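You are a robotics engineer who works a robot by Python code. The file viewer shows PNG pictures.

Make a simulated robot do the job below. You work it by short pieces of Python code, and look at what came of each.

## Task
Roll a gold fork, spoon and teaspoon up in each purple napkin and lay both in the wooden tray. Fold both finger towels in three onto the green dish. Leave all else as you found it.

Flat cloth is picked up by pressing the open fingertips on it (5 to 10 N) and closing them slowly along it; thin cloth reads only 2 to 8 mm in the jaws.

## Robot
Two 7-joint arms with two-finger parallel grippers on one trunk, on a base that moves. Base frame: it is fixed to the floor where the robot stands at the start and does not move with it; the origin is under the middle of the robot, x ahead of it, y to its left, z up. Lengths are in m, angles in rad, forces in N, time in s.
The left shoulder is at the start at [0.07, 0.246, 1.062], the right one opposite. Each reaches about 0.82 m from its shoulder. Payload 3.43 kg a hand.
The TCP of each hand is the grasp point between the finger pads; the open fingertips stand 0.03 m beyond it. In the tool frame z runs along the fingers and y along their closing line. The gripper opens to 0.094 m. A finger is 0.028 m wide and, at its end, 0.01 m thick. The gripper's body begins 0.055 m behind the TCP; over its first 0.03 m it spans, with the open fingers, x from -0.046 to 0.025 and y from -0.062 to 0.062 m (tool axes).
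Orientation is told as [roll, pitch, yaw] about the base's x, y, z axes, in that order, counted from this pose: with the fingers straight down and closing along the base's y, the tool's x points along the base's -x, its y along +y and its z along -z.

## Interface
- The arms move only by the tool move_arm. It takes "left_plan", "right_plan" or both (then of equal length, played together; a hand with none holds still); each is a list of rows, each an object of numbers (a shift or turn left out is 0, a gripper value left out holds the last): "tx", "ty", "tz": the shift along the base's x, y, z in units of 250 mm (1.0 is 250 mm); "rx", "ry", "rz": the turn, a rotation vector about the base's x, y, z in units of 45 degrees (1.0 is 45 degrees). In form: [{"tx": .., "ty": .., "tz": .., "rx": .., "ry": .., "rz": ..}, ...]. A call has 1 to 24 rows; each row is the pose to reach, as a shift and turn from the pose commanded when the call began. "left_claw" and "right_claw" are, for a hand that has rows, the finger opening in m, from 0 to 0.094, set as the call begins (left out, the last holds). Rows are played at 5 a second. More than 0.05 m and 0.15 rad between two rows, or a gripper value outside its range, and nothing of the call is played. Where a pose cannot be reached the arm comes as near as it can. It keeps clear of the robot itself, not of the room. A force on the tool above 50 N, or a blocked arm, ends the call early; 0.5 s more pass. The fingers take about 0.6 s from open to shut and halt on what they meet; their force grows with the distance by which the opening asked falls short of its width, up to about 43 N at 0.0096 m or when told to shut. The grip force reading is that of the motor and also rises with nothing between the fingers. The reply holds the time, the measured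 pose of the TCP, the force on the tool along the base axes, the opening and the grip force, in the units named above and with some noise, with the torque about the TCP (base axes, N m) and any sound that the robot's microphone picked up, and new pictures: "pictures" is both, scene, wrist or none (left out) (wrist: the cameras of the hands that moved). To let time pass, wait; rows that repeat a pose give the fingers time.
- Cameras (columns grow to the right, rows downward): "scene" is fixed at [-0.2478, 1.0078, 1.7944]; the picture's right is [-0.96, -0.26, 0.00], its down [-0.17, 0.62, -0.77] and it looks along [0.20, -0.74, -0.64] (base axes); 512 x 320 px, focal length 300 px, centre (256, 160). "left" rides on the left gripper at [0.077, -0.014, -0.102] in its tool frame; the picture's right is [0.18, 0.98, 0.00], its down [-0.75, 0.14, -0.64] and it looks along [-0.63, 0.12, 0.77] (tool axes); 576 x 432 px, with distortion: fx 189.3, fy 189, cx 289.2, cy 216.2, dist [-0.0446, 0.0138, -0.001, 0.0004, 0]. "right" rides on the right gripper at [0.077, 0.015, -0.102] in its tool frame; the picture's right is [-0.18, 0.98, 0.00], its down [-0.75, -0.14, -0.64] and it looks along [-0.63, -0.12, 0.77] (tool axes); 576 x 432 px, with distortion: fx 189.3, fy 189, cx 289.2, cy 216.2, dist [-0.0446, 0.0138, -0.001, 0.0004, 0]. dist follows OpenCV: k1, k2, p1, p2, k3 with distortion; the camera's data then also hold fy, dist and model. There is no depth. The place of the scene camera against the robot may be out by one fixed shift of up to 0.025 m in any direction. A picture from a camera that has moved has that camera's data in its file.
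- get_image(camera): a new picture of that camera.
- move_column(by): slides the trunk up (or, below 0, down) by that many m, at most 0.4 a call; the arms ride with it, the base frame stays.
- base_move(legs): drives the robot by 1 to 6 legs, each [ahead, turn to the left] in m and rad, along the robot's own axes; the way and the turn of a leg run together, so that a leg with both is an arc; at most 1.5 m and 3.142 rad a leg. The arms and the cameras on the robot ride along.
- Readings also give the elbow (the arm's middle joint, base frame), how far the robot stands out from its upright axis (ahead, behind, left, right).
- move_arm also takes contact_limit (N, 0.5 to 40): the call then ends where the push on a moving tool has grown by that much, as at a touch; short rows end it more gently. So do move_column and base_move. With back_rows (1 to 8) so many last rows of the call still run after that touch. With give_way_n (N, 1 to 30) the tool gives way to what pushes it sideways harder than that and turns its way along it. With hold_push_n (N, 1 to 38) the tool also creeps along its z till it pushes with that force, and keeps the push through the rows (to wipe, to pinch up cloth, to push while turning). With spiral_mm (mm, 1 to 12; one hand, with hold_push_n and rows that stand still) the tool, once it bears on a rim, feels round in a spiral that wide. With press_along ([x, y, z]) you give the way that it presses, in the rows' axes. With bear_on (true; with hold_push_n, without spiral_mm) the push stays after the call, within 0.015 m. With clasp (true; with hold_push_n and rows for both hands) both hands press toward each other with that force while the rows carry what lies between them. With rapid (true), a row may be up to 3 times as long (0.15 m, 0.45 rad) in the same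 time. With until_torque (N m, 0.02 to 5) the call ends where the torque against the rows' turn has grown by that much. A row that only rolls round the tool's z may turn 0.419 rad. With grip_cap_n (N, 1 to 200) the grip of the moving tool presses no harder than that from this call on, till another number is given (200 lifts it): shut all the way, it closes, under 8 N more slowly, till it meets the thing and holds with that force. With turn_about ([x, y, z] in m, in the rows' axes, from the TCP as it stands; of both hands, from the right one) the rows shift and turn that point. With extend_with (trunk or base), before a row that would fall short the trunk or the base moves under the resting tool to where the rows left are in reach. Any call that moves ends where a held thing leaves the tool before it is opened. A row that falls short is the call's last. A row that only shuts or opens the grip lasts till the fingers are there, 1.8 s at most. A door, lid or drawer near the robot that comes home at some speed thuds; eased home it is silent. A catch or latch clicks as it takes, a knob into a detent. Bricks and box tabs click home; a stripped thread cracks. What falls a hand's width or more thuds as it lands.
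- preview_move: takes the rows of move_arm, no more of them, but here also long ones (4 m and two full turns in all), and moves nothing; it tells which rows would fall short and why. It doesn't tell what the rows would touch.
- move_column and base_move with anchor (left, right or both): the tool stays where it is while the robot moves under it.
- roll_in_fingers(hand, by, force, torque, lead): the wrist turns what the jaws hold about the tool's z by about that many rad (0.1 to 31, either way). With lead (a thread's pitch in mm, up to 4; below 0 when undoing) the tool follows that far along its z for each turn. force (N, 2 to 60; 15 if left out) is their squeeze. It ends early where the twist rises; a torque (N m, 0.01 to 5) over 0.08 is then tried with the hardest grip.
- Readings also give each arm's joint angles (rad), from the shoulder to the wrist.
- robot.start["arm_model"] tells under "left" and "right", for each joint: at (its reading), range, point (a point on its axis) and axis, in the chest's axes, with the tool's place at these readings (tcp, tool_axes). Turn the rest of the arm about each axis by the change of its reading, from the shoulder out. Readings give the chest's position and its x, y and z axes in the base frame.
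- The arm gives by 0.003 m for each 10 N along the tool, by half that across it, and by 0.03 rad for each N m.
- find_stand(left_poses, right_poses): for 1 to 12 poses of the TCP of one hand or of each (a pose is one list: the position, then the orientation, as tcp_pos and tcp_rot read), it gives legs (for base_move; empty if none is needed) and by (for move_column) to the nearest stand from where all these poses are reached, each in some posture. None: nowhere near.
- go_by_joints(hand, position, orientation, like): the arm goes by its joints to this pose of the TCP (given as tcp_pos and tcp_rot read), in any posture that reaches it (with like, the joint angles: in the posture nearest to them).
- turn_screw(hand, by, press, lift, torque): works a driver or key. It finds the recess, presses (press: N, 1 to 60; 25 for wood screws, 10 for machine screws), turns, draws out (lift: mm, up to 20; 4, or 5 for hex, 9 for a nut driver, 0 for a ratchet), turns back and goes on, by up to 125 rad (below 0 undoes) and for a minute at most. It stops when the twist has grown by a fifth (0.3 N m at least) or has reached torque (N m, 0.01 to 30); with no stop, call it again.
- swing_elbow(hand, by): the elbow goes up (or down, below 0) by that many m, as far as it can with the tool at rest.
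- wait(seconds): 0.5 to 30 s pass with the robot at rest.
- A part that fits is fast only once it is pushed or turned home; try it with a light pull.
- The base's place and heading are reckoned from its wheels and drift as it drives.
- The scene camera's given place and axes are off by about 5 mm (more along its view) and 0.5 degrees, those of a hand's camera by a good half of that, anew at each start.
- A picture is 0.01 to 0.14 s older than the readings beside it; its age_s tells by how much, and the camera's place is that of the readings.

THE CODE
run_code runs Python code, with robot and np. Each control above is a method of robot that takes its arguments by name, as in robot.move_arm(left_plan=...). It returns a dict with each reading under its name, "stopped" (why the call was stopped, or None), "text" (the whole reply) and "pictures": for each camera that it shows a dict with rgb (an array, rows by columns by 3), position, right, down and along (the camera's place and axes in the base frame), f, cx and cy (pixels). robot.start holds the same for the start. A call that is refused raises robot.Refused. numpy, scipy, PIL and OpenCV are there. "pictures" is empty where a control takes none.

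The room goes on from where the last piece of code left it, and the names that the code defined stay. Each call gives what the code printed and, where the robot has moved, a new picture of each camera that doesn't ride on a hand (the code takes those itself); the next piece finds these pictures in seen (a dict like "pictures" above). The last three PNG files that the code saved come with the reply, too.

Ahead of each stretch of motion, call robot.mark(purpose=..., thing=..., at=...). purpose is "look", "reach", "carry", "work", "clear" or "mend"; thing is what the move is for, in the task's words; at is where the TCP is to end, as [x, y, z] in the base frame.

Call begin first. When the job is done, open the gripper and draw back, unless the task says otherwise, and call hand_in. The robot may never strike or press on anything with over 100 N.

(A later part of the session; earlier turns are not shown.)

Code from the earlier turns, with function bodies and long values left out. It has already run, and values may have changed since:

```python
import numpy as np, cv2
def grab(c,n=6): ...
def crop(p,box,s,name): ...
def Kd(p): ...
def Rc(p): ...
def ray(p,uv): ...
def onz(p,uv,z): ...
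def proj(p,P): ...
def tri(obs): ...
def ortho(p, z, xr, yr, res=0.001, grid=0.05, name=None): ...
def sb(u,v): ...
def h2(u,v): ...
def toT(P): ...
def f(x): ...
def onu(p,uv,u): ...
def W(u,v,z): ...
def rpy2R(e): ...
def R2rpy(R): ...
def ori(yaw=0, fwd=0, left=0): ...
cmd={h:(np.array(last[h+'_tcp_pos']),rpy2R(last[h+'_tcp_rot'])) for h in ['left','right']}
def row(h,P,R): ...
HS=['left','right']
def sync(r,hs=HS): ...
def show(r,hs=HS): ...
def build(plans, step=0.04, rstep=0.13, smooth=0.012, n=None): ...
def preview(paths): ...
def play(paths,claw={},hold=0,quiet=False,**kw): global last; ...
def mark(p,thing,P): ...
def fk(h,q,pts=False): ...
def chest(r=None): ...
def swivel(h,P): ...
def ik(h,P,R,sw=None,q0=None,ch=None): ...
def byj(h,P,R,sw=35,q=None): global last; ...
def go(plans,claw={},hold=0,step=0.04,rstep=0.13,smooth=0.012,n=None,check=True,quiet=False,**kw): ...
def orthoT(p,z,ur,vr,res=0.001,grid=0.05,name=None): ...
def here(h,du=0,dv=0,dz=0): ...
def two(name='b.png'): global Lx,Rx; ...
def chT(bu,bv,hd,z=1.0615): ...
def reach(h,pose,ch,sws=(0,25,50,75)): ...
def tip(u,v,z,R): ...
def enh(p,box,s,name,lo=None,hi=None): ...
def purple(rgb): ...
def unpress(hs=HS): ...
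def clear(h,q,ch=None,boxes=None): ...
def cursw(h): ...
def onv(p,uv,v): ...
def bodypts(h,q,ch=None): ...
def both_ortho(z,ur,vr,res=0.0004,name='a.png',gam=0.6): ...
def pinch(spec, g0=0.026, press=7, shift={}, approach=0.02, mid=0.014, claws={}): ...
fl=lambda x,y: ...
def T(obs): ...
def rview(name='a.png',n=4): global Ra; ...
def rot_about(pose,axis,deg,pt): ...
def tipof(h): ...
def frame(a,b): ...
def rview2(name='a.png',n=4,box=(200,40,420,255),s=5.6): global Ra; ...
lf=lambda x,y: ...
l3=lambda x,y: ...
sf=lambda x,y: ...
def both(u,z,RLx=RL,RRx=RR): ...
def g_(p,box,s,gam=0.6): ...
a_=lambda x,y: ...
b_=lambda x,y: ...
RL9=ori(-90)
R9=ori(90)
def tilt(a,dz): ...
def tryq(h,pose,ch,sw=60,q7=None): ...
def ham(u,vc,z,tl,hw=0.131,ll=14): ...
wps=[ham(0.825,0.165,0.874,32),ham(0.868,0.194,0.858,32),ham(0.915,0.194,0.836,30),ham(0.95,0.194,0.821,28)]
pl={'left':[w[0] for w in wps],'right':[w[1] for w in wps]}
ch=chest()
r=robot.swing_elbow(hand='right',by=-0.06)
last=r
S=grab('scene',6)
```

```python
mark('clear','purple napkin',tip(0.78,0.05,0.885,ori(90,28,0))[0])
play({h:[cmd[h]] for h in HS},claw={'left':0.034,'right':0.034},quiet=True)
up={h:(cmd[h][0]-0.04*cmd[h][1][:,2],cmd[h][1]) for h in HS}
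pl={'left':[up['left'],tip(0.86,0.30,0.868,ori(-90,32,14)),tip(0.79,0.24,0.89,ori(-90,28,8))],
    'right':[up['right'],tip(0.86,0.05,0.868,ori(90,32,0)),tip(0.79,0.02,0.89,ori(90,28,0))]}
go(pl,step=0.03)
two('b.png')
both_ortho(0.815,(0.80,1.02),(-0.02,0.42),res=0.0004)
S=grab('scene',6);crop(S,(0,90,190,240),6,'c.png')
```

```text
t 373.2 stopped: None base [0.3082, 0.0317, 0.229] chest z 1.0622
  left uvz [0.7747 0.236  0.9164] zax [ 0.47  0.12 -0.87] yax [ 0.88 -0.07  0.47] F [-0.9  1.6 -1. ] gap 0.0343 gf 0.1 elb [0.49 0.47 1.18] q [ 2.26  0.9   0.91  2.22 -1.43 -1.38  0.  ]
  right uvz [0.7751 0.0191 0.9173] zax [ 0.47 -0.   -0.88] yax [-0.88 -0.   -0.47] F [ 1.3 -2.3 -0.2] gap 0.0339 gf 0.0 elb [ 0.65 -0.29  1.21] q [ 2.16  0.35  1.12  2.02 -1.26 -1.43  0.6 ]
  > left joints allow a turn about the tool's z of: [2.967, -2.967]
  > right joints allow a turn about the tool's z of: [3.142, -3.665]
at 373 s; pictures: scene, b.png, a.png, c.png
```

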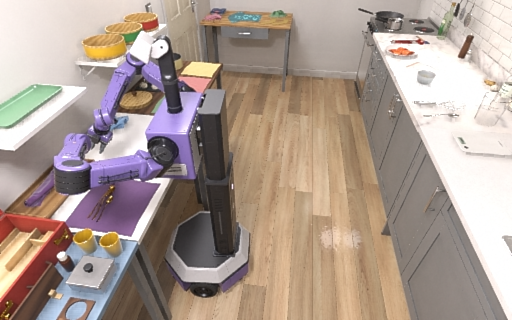

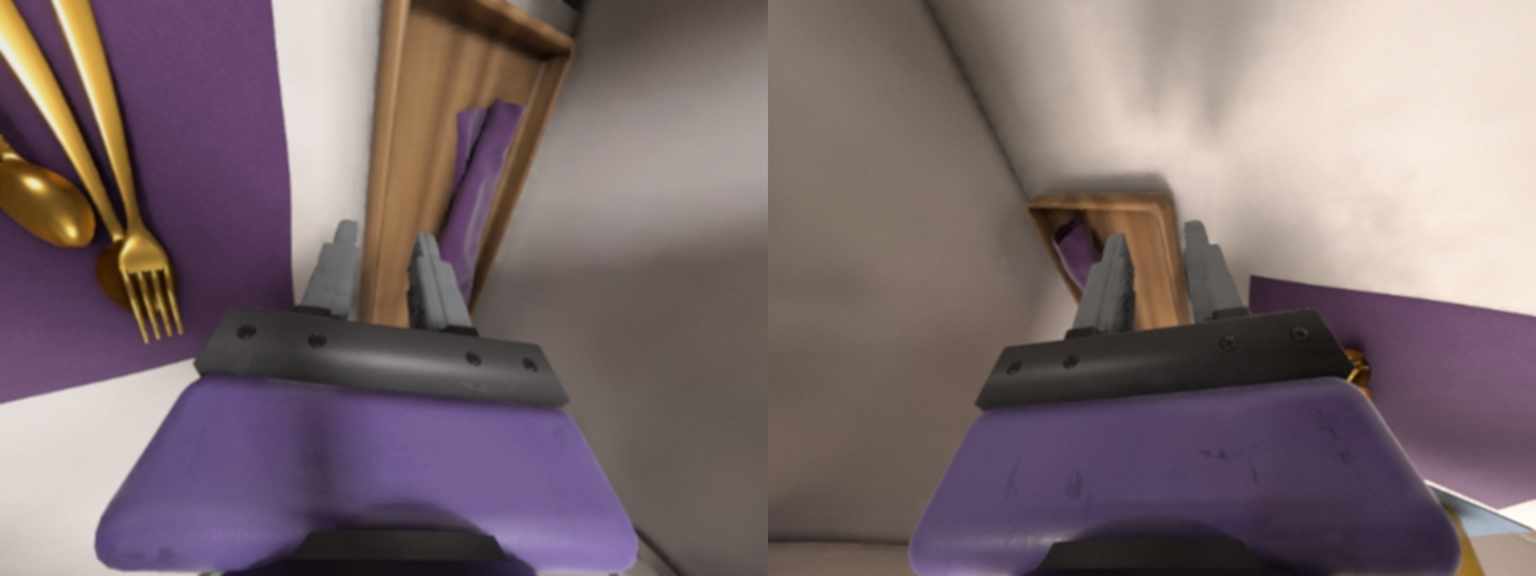

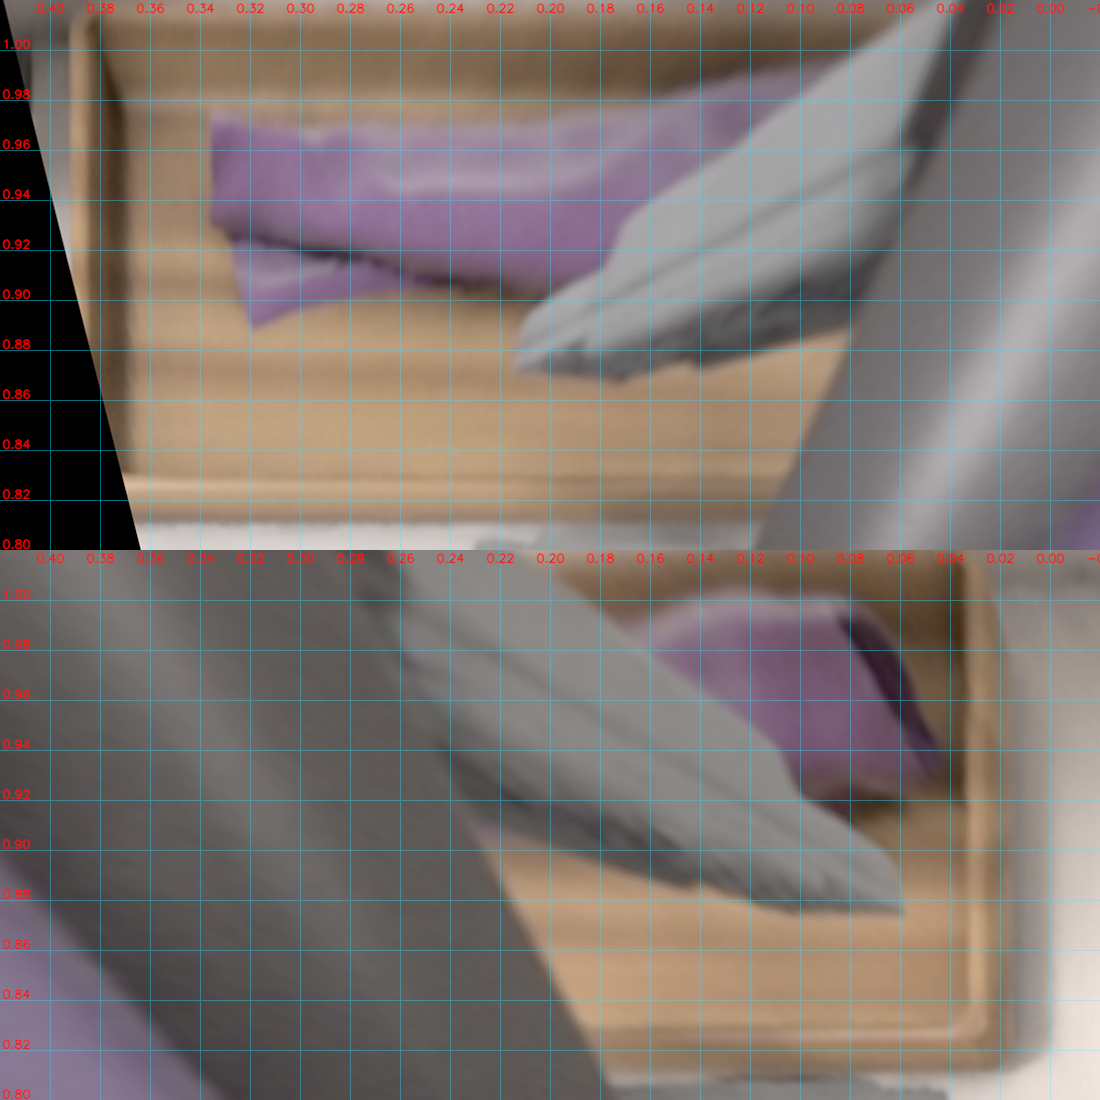

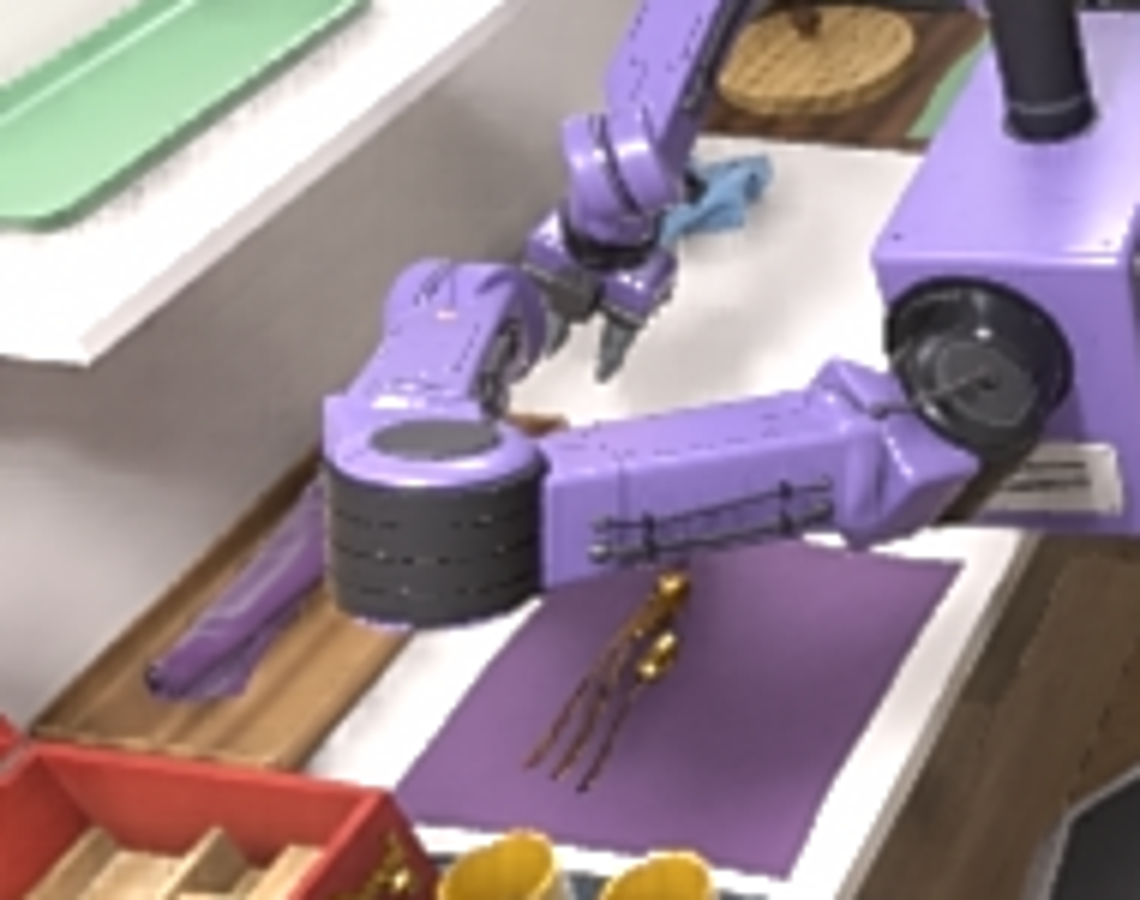

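```python
mark('reach','purple napkin',tip(0.705,0.125,0.801,RL9)[0])
r=robot.base_move(legs=[[-0.125,np.radians(9)]]);last=r;sync(r);show(r)
pl={'left':[tip(0.68,0.21,0.885,ori(-88,10,3)),tip(0.705,0.13,0.85,RL9)],'right':[tip(0.54,0.06,0.875,ori(92,10,0)),tip(0.50,0.125,0.85,R9)]}
print(preview(build(pl)))
```

```text
t 375.1 stopped: None base [0.1824, -0.0032, 0.377] chest z 1.0622
  left uvz [0.6071 0.2823 0.9164] zax [ 0.45  0.19 -0.87] yax [0.88 0.07 0.47] F [-1.3  1.1 -0.8] gap 0.0343 gf 0.1 elb [0.29 0.47 1.18] q [ 2.26  0.9   0.91  2.22 -1.42 -1.37  0.  ]
  right uvz [0.6401 0.0682 0.9167] zax [ 0.46  0.07 -0.88] yax [-0.87 -0.14 -0.47] F [ 0.8 -1.6 -0.2] gap 0.0339 gf 0.1 elb [ 0.57 -0.26  1.21] q [ 2.16  0.34  1.12  2.01 -1.25 -1.43  0.6 ]
every row is in reach
at 375 s; pictures: scene
```

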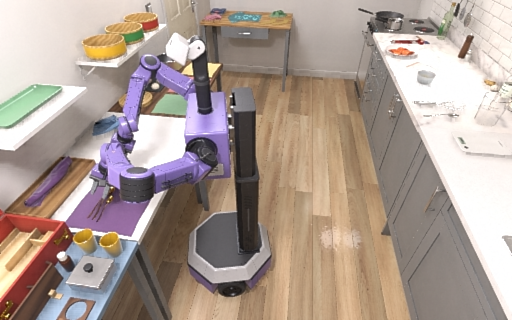

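```python
S=grab('scene',8);crop(S,(0,140,110,230),10,'c.png')
go(pl,claw={'left':0.036,'right':0.06})
two('b.png')
both_ortho(0.802,(0.42,0.80),(0.0,0.44),res=0.0006)
```

```text
t 376.9 stopped: None base [0.1823, -0.0032, 0.377] chest z 1.0622
  left uvz [0.7038 0.129  0.8802] zax [ 0. -0. -1.] yax [ 1.  0. -0.] F [-0.4  0.8  0.4] gap 0.0371 gf 0.0 elb [0.45 0.33 1.15] q [ 1.93  0.21  1.1   1.36 -0.68 -1.53 -0.38]
  right uvz [0.4992 0.1246 0.8805] zax [ 0.01 -0.   -1.  ] yax [-1. -0. -0.] F [ 1.  -1.4  0.9] gap 0.0598 gf 0.1 elb [ 0.57 -0.18  1.19] q [ 2.05  0.09  1.23  1.88 -0.78 -1.4   0.71]
  > left joints allow a turn about the tool's z of: [3.316, -4.014]
  > right joints allow a turn about the tool's z of: [2.793, -4.538]
at 377 s; pictures: scene, c.png, b.png, a.png
```

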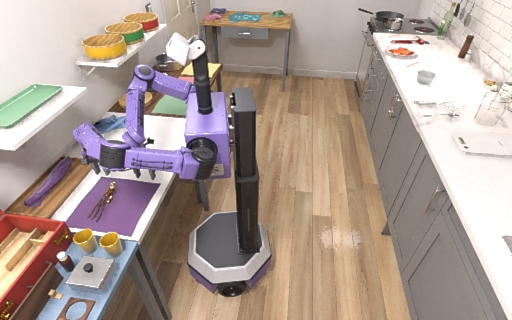

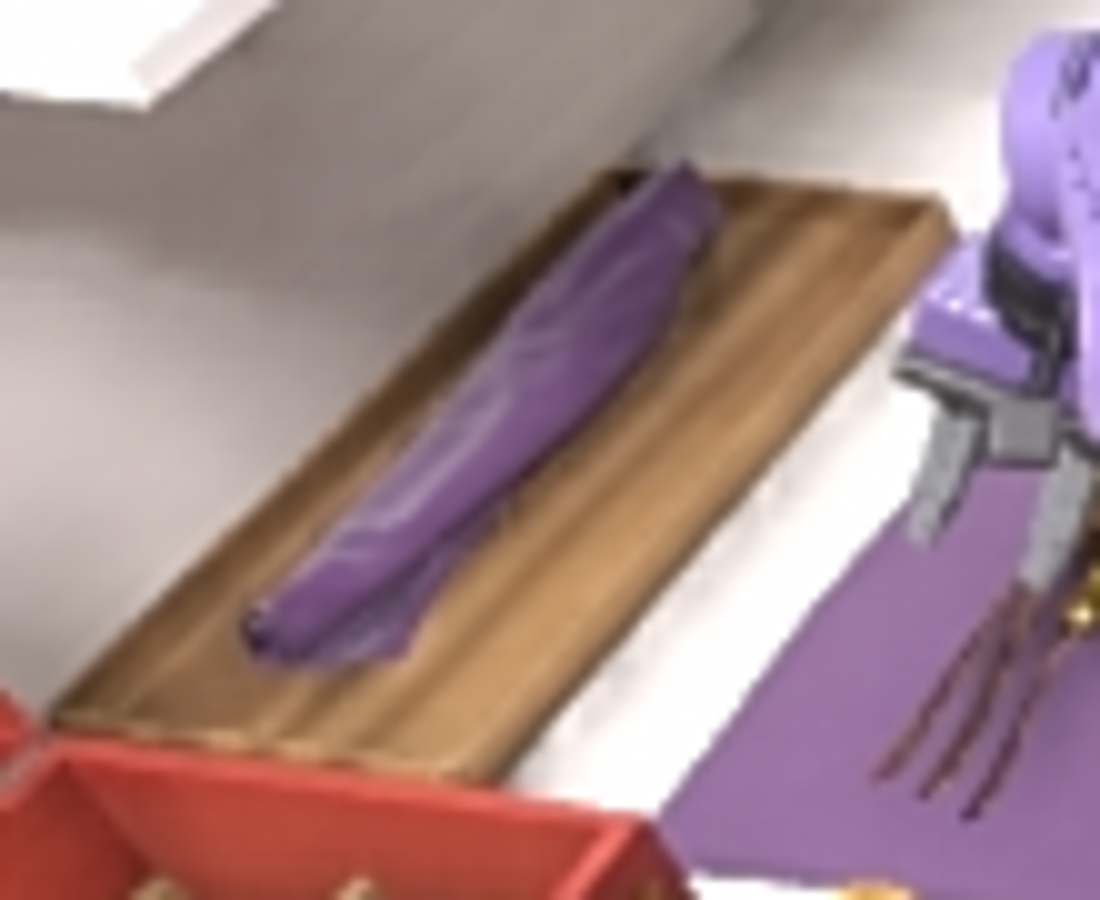

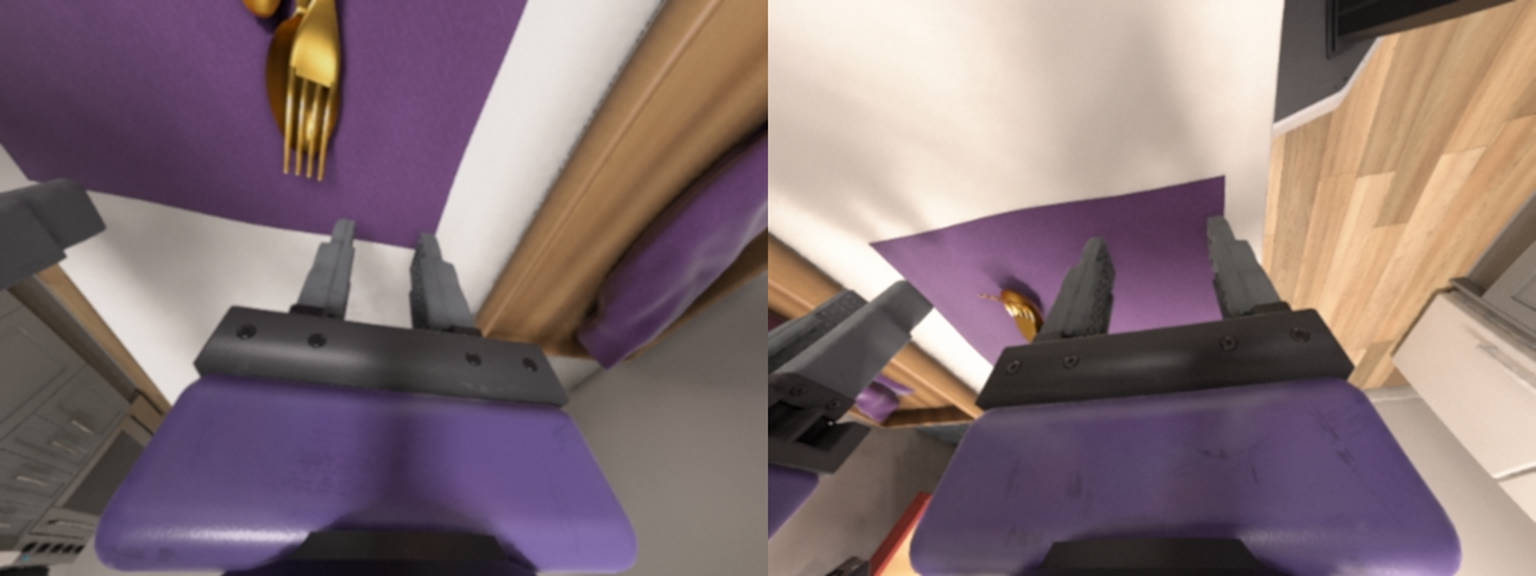

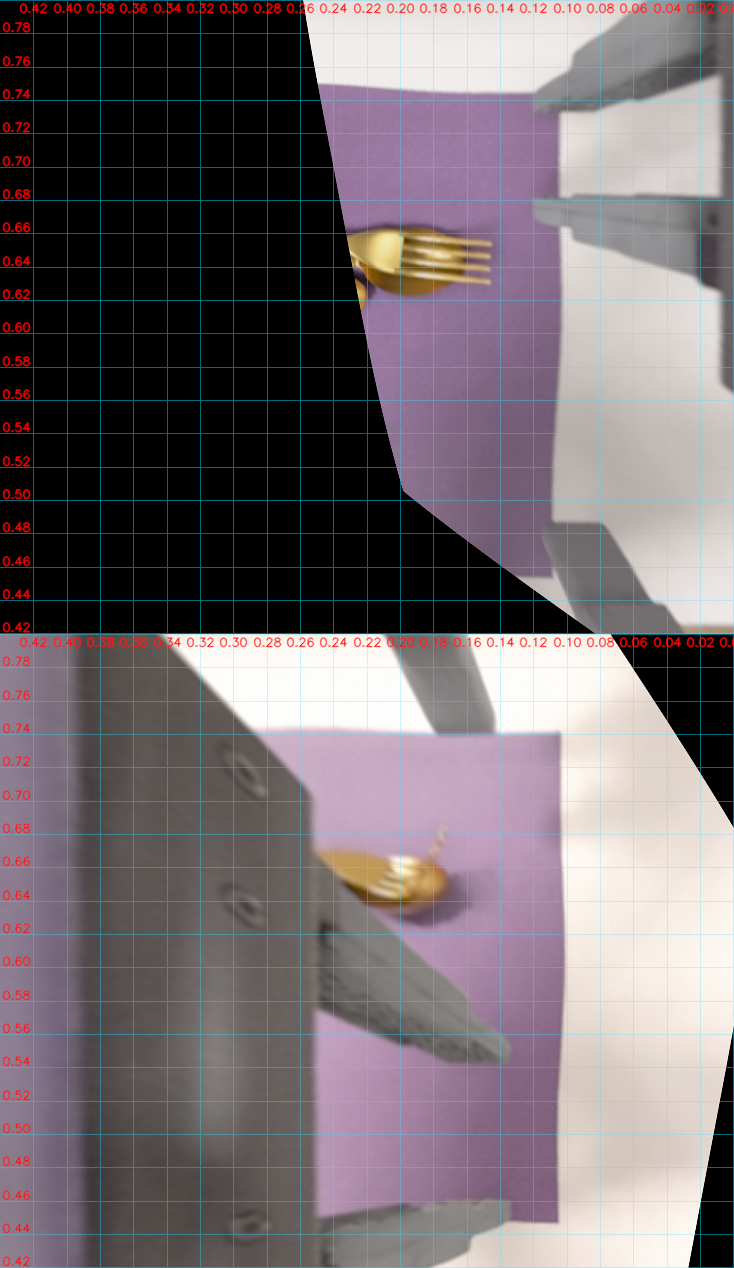

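```python
mark('work','purple napkin',tip(0.72,0.009,0.801,RL9)[0])
go({'left':[tip(0.706,0.124,0.814,RL9),tip(0.706,0.124,0.8028,RL9)],'right':[tip(0.50,0.124,0.814,R9),tip(0.50,0.124,0.8028,R9)]},step=0.022,smooth=0.005,quiet=True)
play({h:[cmd[h]] for h in HS},hold=1,hold_push_n=4.5,quiet=True)
n=10;s_=[(1-np.cos(np.pi*k/n))/2 for k in range(1,n+1)]
r=play({h:[(cmd[h][0]+W(0.015*s,-0.115*s,0),cmd[h][1]) for s in s_] for h in HS},hold_push_n=4.5)
two('b.png')
S=grab('scene',8);crop(S,(50,130,190,240),8,'a.png')
```

```text
t 381.9 stopped: None base [0.1824, -0.0032, 0.377] chest z 1.0624
  left uvz [0.7199 0.0093 0.8309] zax [ 0. -0. -1.] yax [ 1.  0. -0.] F [-0.9  2.3  5.1] gap 0.0364 gf 0.0 elb [0.48 0.22 1.11] q [ 1.78 -0.18  1.09  1.   -0.66 -1.5  -0.33]
  right uvz [0.5139 0.0085 0.8311] zax [ 0.  0. -1.] yax [-1. -0. -0.] F [0.5 0.3 4.1] gap 0.0598 gf 0.0 elb [ 0.58 -0.28  1.18] q [ 2.08  0.42  1.02  2.24 -1.03 -1.23  0.66]
  > left joints allow a turn about the tool's z of: [2.967, -2.443]
  > right joints allow a turn about the tool's z of: [3.491, -4.014]
at 382 s; pictures: scene, b.png, a.png
```

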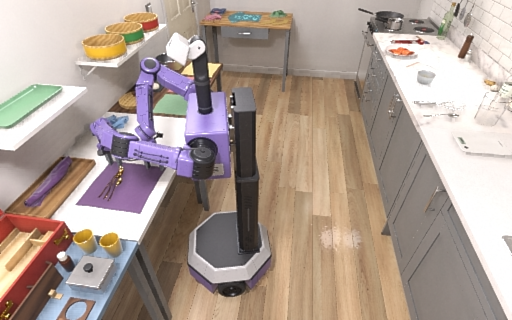

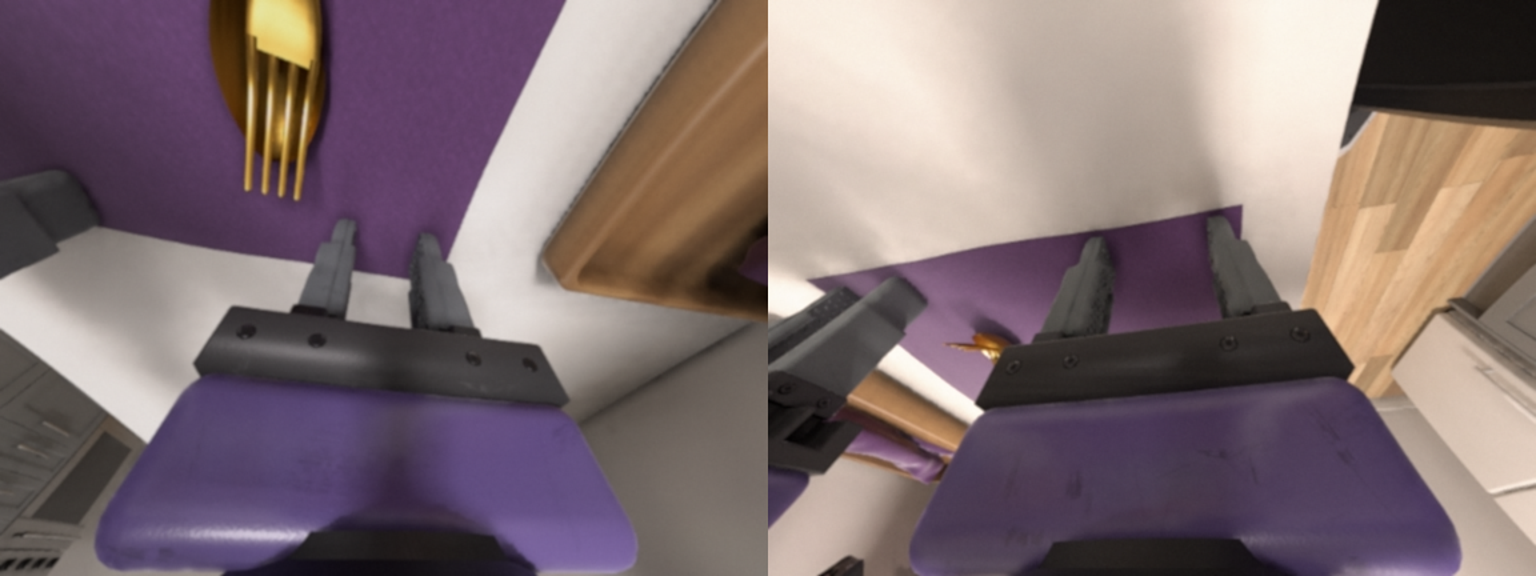

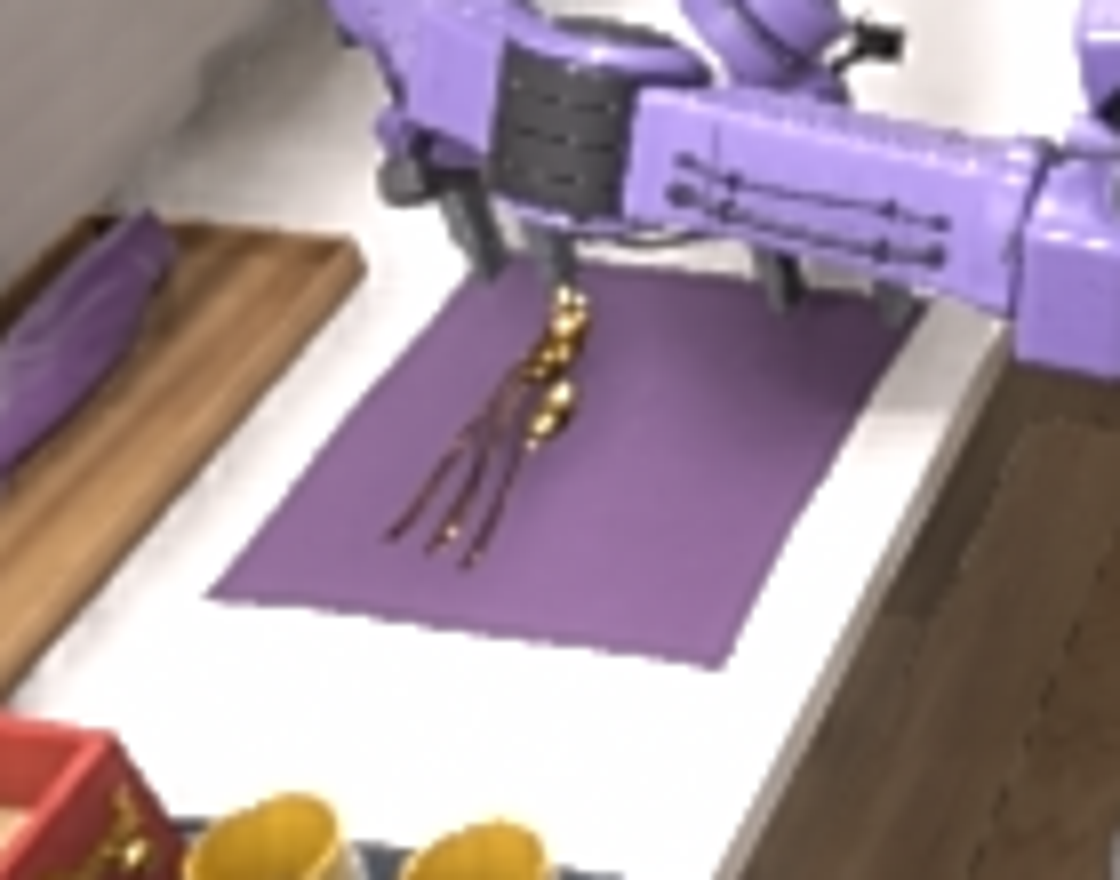

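```python
unpress()
vl,vr=0.240,0.033
pl={'left':[tip(0.724,0.015,0.845,RL9),tip(0.745,0.16,0.86,RL9),tip(0.752,vl,0.85,RL9)],
    'right':[tip(0.516,0.009,0.845,R9),tip(0.61,0.0,0.865,R9),tip(0.748,vr,0.85,R9)]}
mark('reach','purple napkin',tip(0.748,vr,0.801,R9)[0])
go(pl,claw={'left':0.028,'right':0.028}) if False else None
paths=build(pl);print(preview(paths))
play({h:paths[h][:1] for h in HS},quiet=True) if False else None
r=play(paths)
two('b.png')
both_ortho(0.802,(0.58,0.82),(-0.06,0.34),res=0.0004)
```

```text
every row is in reach
t 384.2 stopped: None base [0.1823, -0.0032, 0.377] chest z 1.0617
  left uvz [0.7518 0.2393 0.8802] zax [ 0.  0. -1.] yax [ 1.   -0.01  0.  ] F [-0.4  0.8  0.1] gap 0.0364 gf 0.1 elb [0.44 0.35 1.13] q [ 1.85  0.29  1.09  1.1  -0.66 -1.63 -0.65]
  right uvz [0.7477 0.0329 0.8803] zax [-0. -0. -1.] yax [-1. -0.  0.] F [ 1.  -2.5  0.5] gap 0.0598 gf 0.1 elb [ 0.59 -0.26  1.14] q [ 1.92  0.36  1.11  1.39 -0.72 -1.57  0.06]
  > left joints allow a turn about the tool's z of: [2.618, -4.363]
  > right joints allow a turn about the tool's z of: [3.665, -3.665]
at 384 s; pictures: scene, b.png, a.png
```

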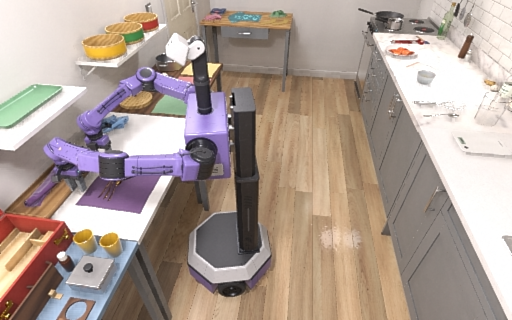

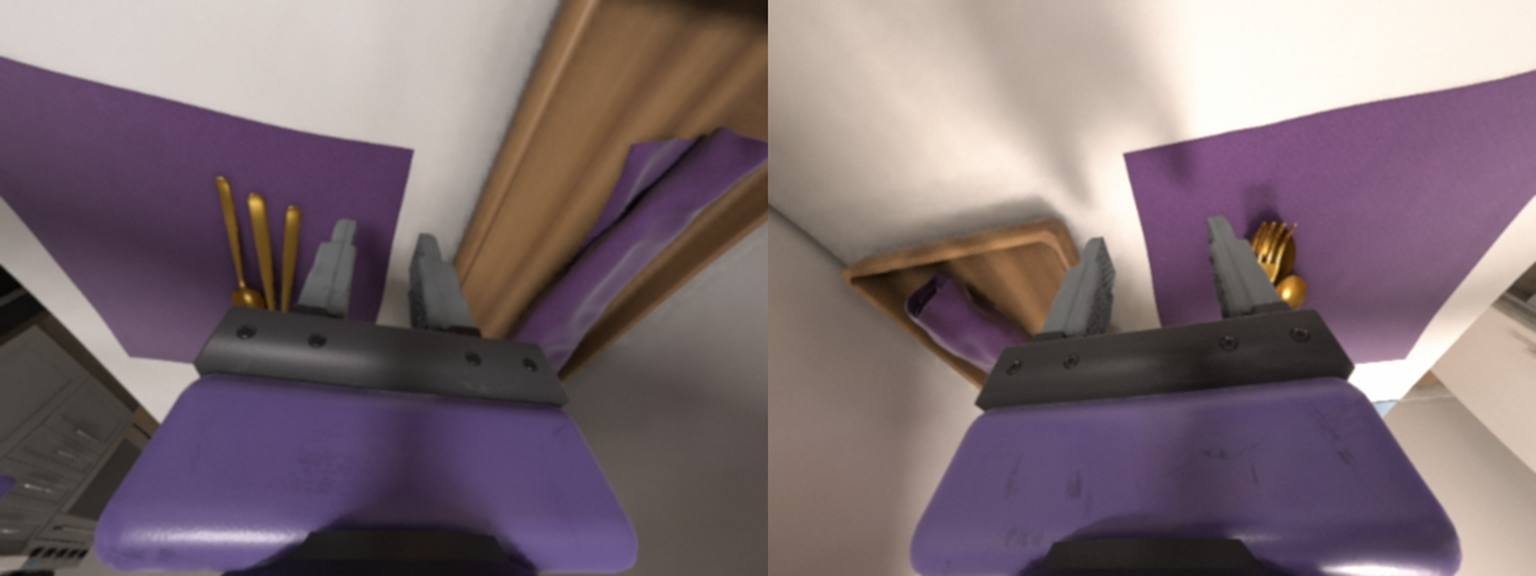

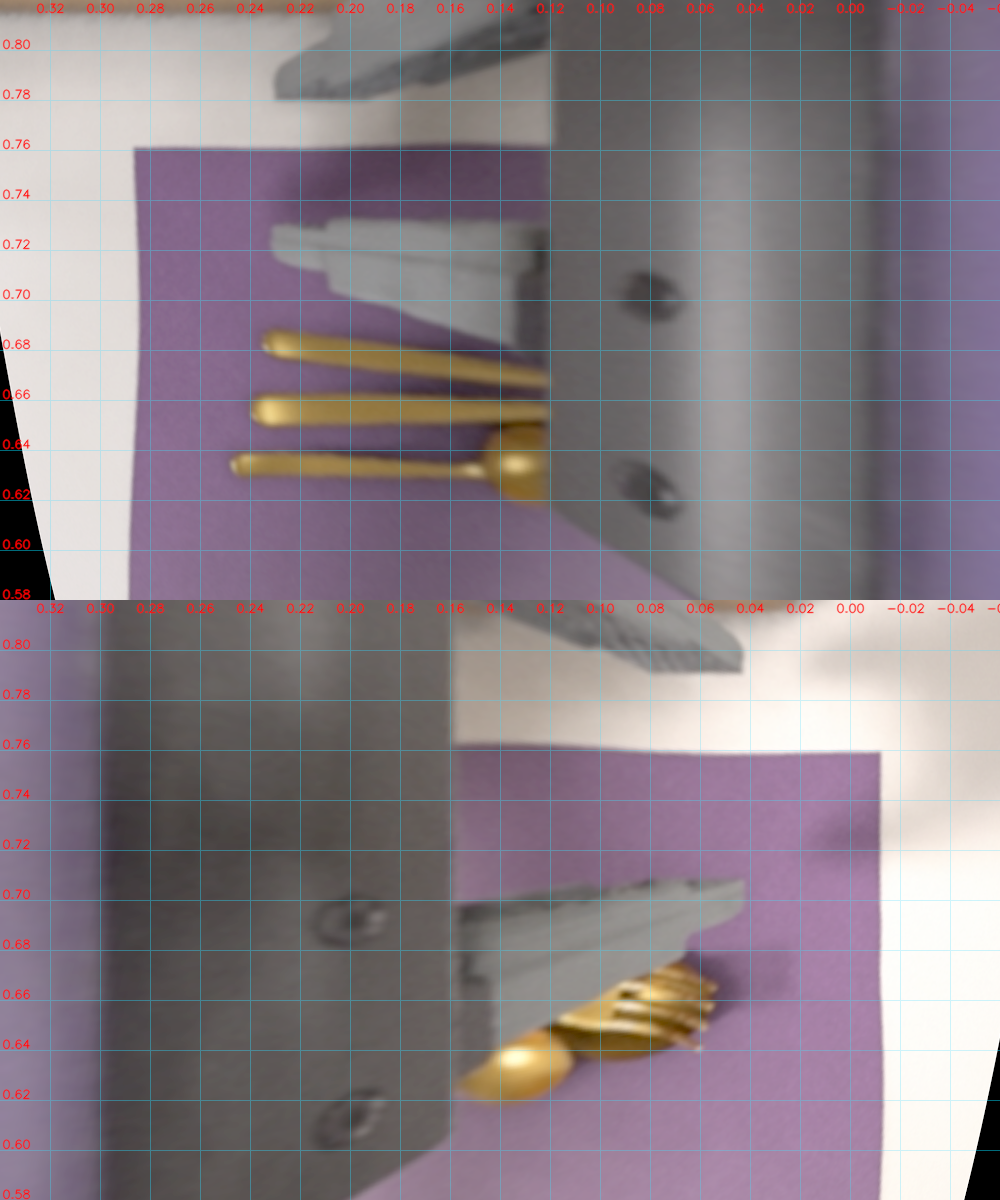

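```python
vl,vr=0.244,0.027
r=pinch({'left':(0.7495,vl,RL9),'right':(0.748,vr,R9)},g0=0.028)
two('b.png')
both_ortho(0.804,(0.58,0.82),(-0.06,0.34),res=0.0004)
```

```text
t 388.6 stopped: None base [0.1824, -0.0032, 0.377] chest z 1.0617
  left uvz [0.749  0.2429 0.8306] zax [ 0. -0. -1.] yax [ 1.   -0.01  0.  ] F [-0.4  1.3  5.6] gap 0.0018 gf 43.2 elb [0.45 0.36 1.11] q [ 1.79  0.29  1.05  1.11 -0.73 -1.5  -0.7 ]
  right uvz [0.7476 0.0276 0.8308] zax [-0. -0. -1.] yax [-1. -0.  0.] F [-0.7 -1.7  6.4] gap 0.0018 gf 43.1 elb [ 0.6  -0.25  1.12] q [ 1.85  0.36  1.05  1.4  -0.8  -1.46  0.02]
  > left joints allow a turn about the tool's z of: [2.443, -4.363]
  > right joints allow a turn about the tool's z of: [3.84, -3.316]
at 389 s; pictures: scene, b.png, a.png
```

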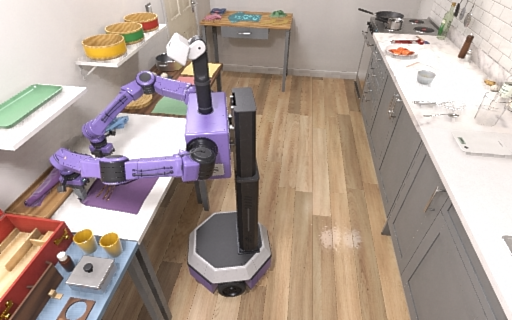

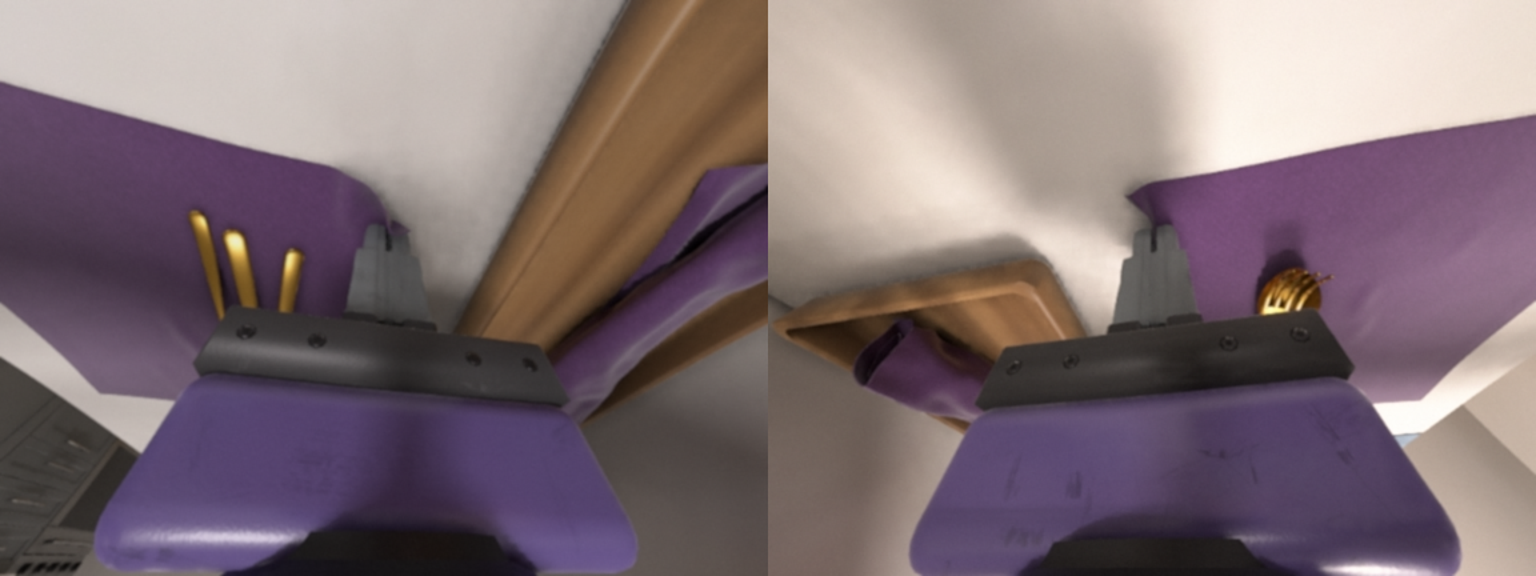

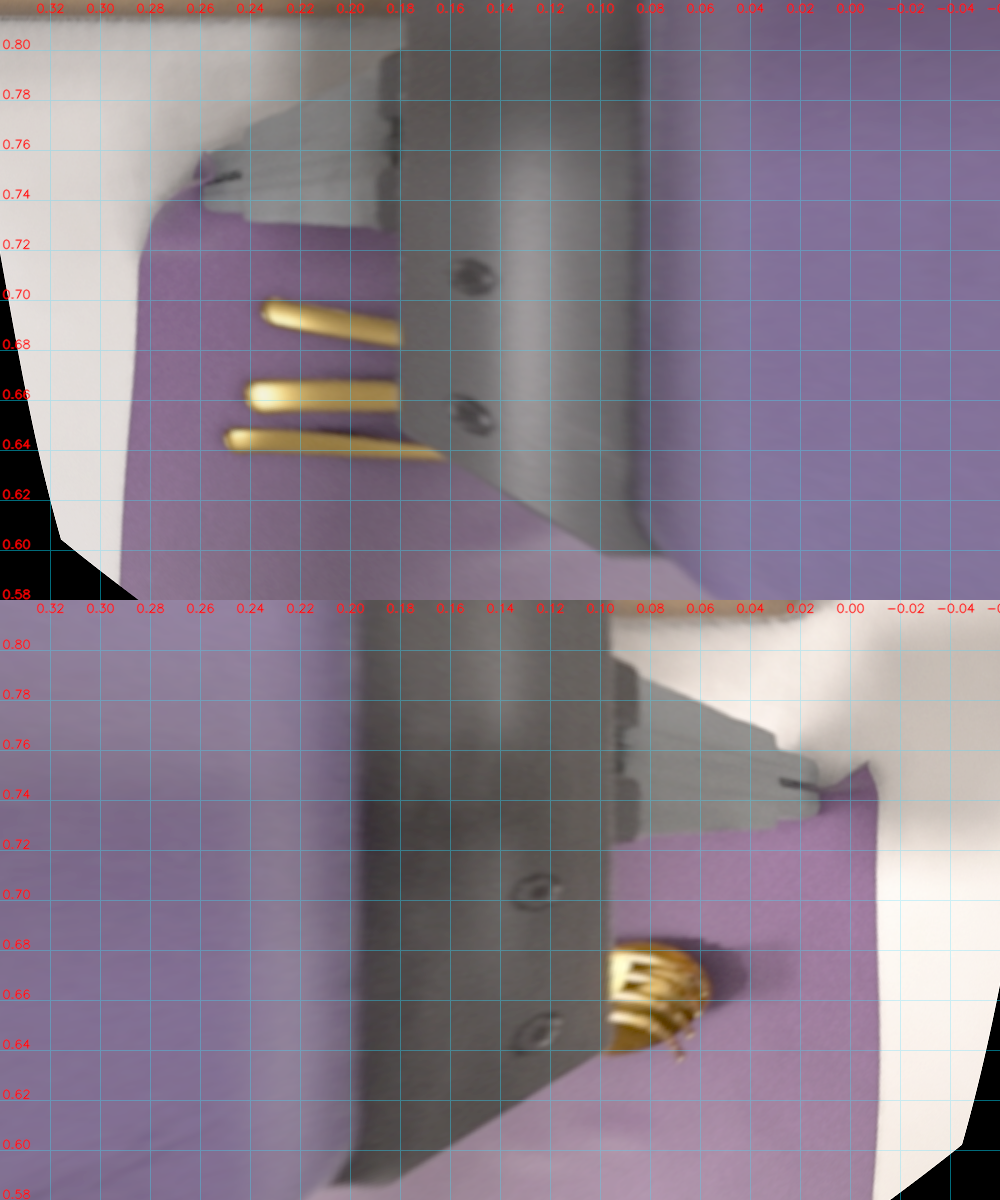

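```python
aL=[(0.736,0.828),(0.705,0.853),(0.668,0.854),(0.632,0.829)]
aR=[(0.738,0.828),(0.712,0.853),(0.682,0.858),(0.654,0.845)]
mark('work','purple napkin',tip(0.654,vr,0.845,R9)[0])
go({'left':[tip(u,vl,z,RL9) for u,z in aL],'right':[tip(u,vr,z,R9) for u,z in aR]},step=0.016,smooth=0.008)
two('b.png')
both_ortho(0.805,(0.44,0.76),(-0.06,0.34),res=0.0005)
```

```text
t 391.1 stopped: None base [0.1824, -0.0032, 0.377] chest z 1.0625
  left uvz [0.6324 0.2443 0.8584] zax [-0.   -0.01 -1.  ] yax [ 1.  0. -0.] F [ 0.2 -2.5  0.2] gap 0.0018 gf 43.1 elb [0.38 0.43 1.16] q [ 2.04  0.61  0.96  1.76 -0.82 -1.42 -0.46]
  right uvz [0.6543 0.0271 0.8749] zax [ 0.  0. -1.] yax [-1.  0. -0.] F [0.5 2.9 0.7] gap 0.0018 gf 42.7 elb [ 0.58 -0.28  1.18] q [ 2.05  0.44  1.04  1.79 -0.78 -1.42  0.26]
  > left joints allow a turn about the tool's z of: [2.793, -4.538]
  > right joints allow a turn about the tool's z of: [3.665, -4.014]
at 391 s; pictures: scene, b.png, a.png
```

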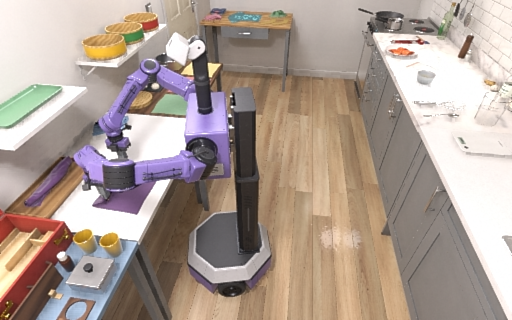

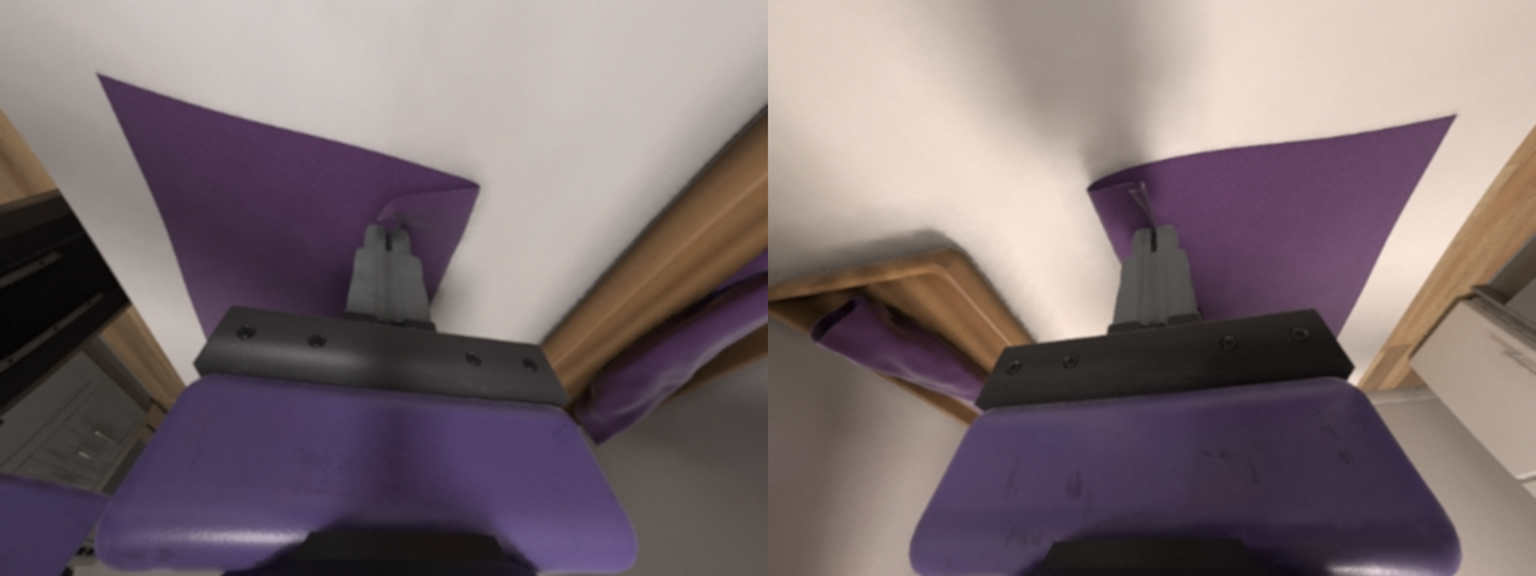

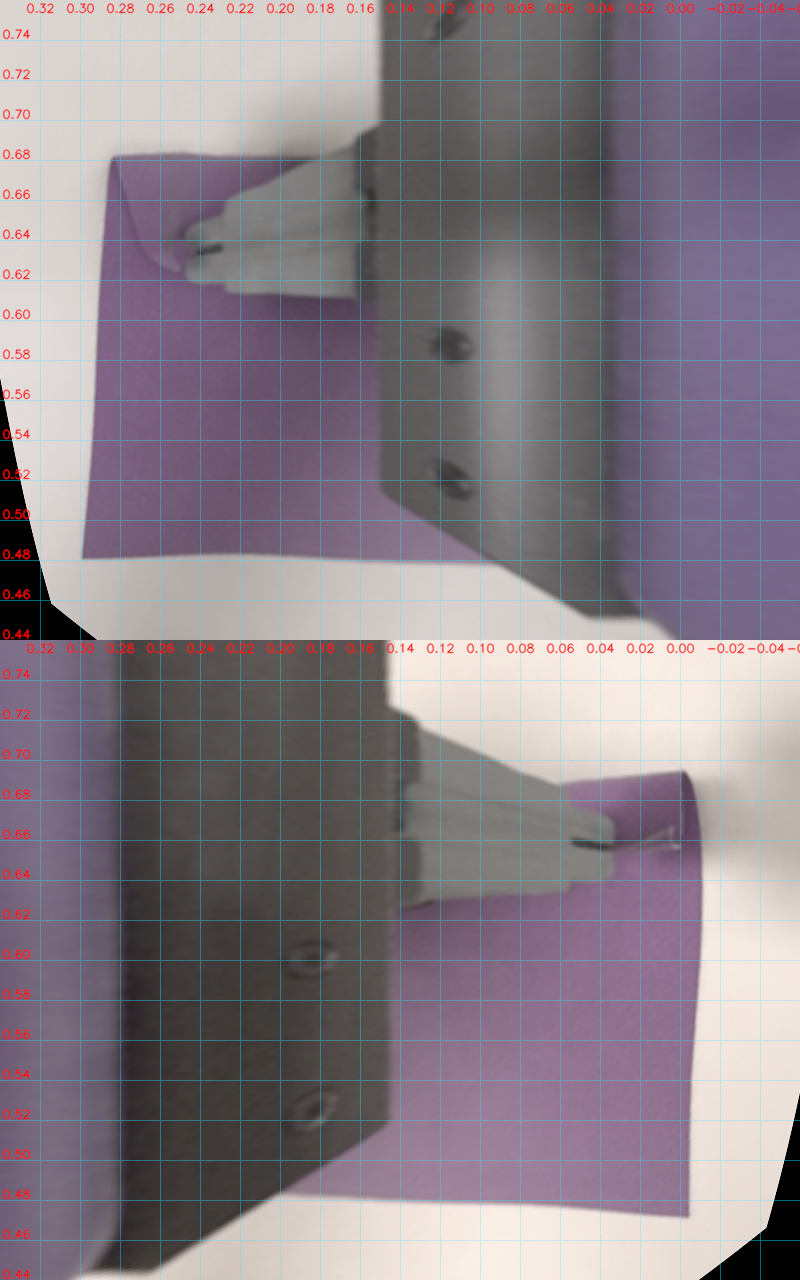

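```python
go({'left':[tip(0.629,vl-0.002,0.823,RL9)],'right':[tip(0.646,vr+0.001,0.842,R9)]},quiet=True)
play({h:[cmd[h]] for h in HS},claw={'left':0.028,'right':0.028},quiet=True)
mark('reach','purple napkin',tip(0.484,0.036,0.801,R9)[0])
go({'left':[tip(0.598,vl,0.820,RL9),tip(0.54,0.248,0.845,RL9),tip(0.49,0.25,0.845,RL9)],'right':[tip(0.605,vr,0.840,R9),tip(0.54,0.032,0.846,R9),tip(0.485,0.036,0.845,R9)]},step=0.028,smooth=0.008)
two('b.png')
both_ortho(0.802,(0.44,0.76),(-0.06,0.34),res=0.0005)
```

```text
t 394.7 stopped: None base [0.1824, -0.0032, 0.377] chest z 1.0621
  left uvz [0.4916 0.2504 0.8739] zax [-0. -0. -1.] yax [ 1.  0. -0.] F [-0.2  0.9  0.2] gap 0.0276 gf 0.0 elb [0.27 0.49 1.17] q [ 2.29  0.98  0.84  2.33 -0.93 -1.48 -0.23]
  right uvz [0.4854 0.0353 0.8744] zax [ 0.  0. -1.] yax [-1.  0. -0.] F [ 0.9 -1.6  1.5] gap 0.0276 gf 0.0 elb [ 0.56 -0.25  1.22] q [ 2.2   0.33  1.12  2.23 -0.84 -1.25  0.7 ]
  > left joints allow a turn about the tool's z of: [2.967, -4.887]
  > right joints allow a turn about the tool's z of: [3.491, -4.538]
at 395 s; pictures: scene, b.png, a.png
```

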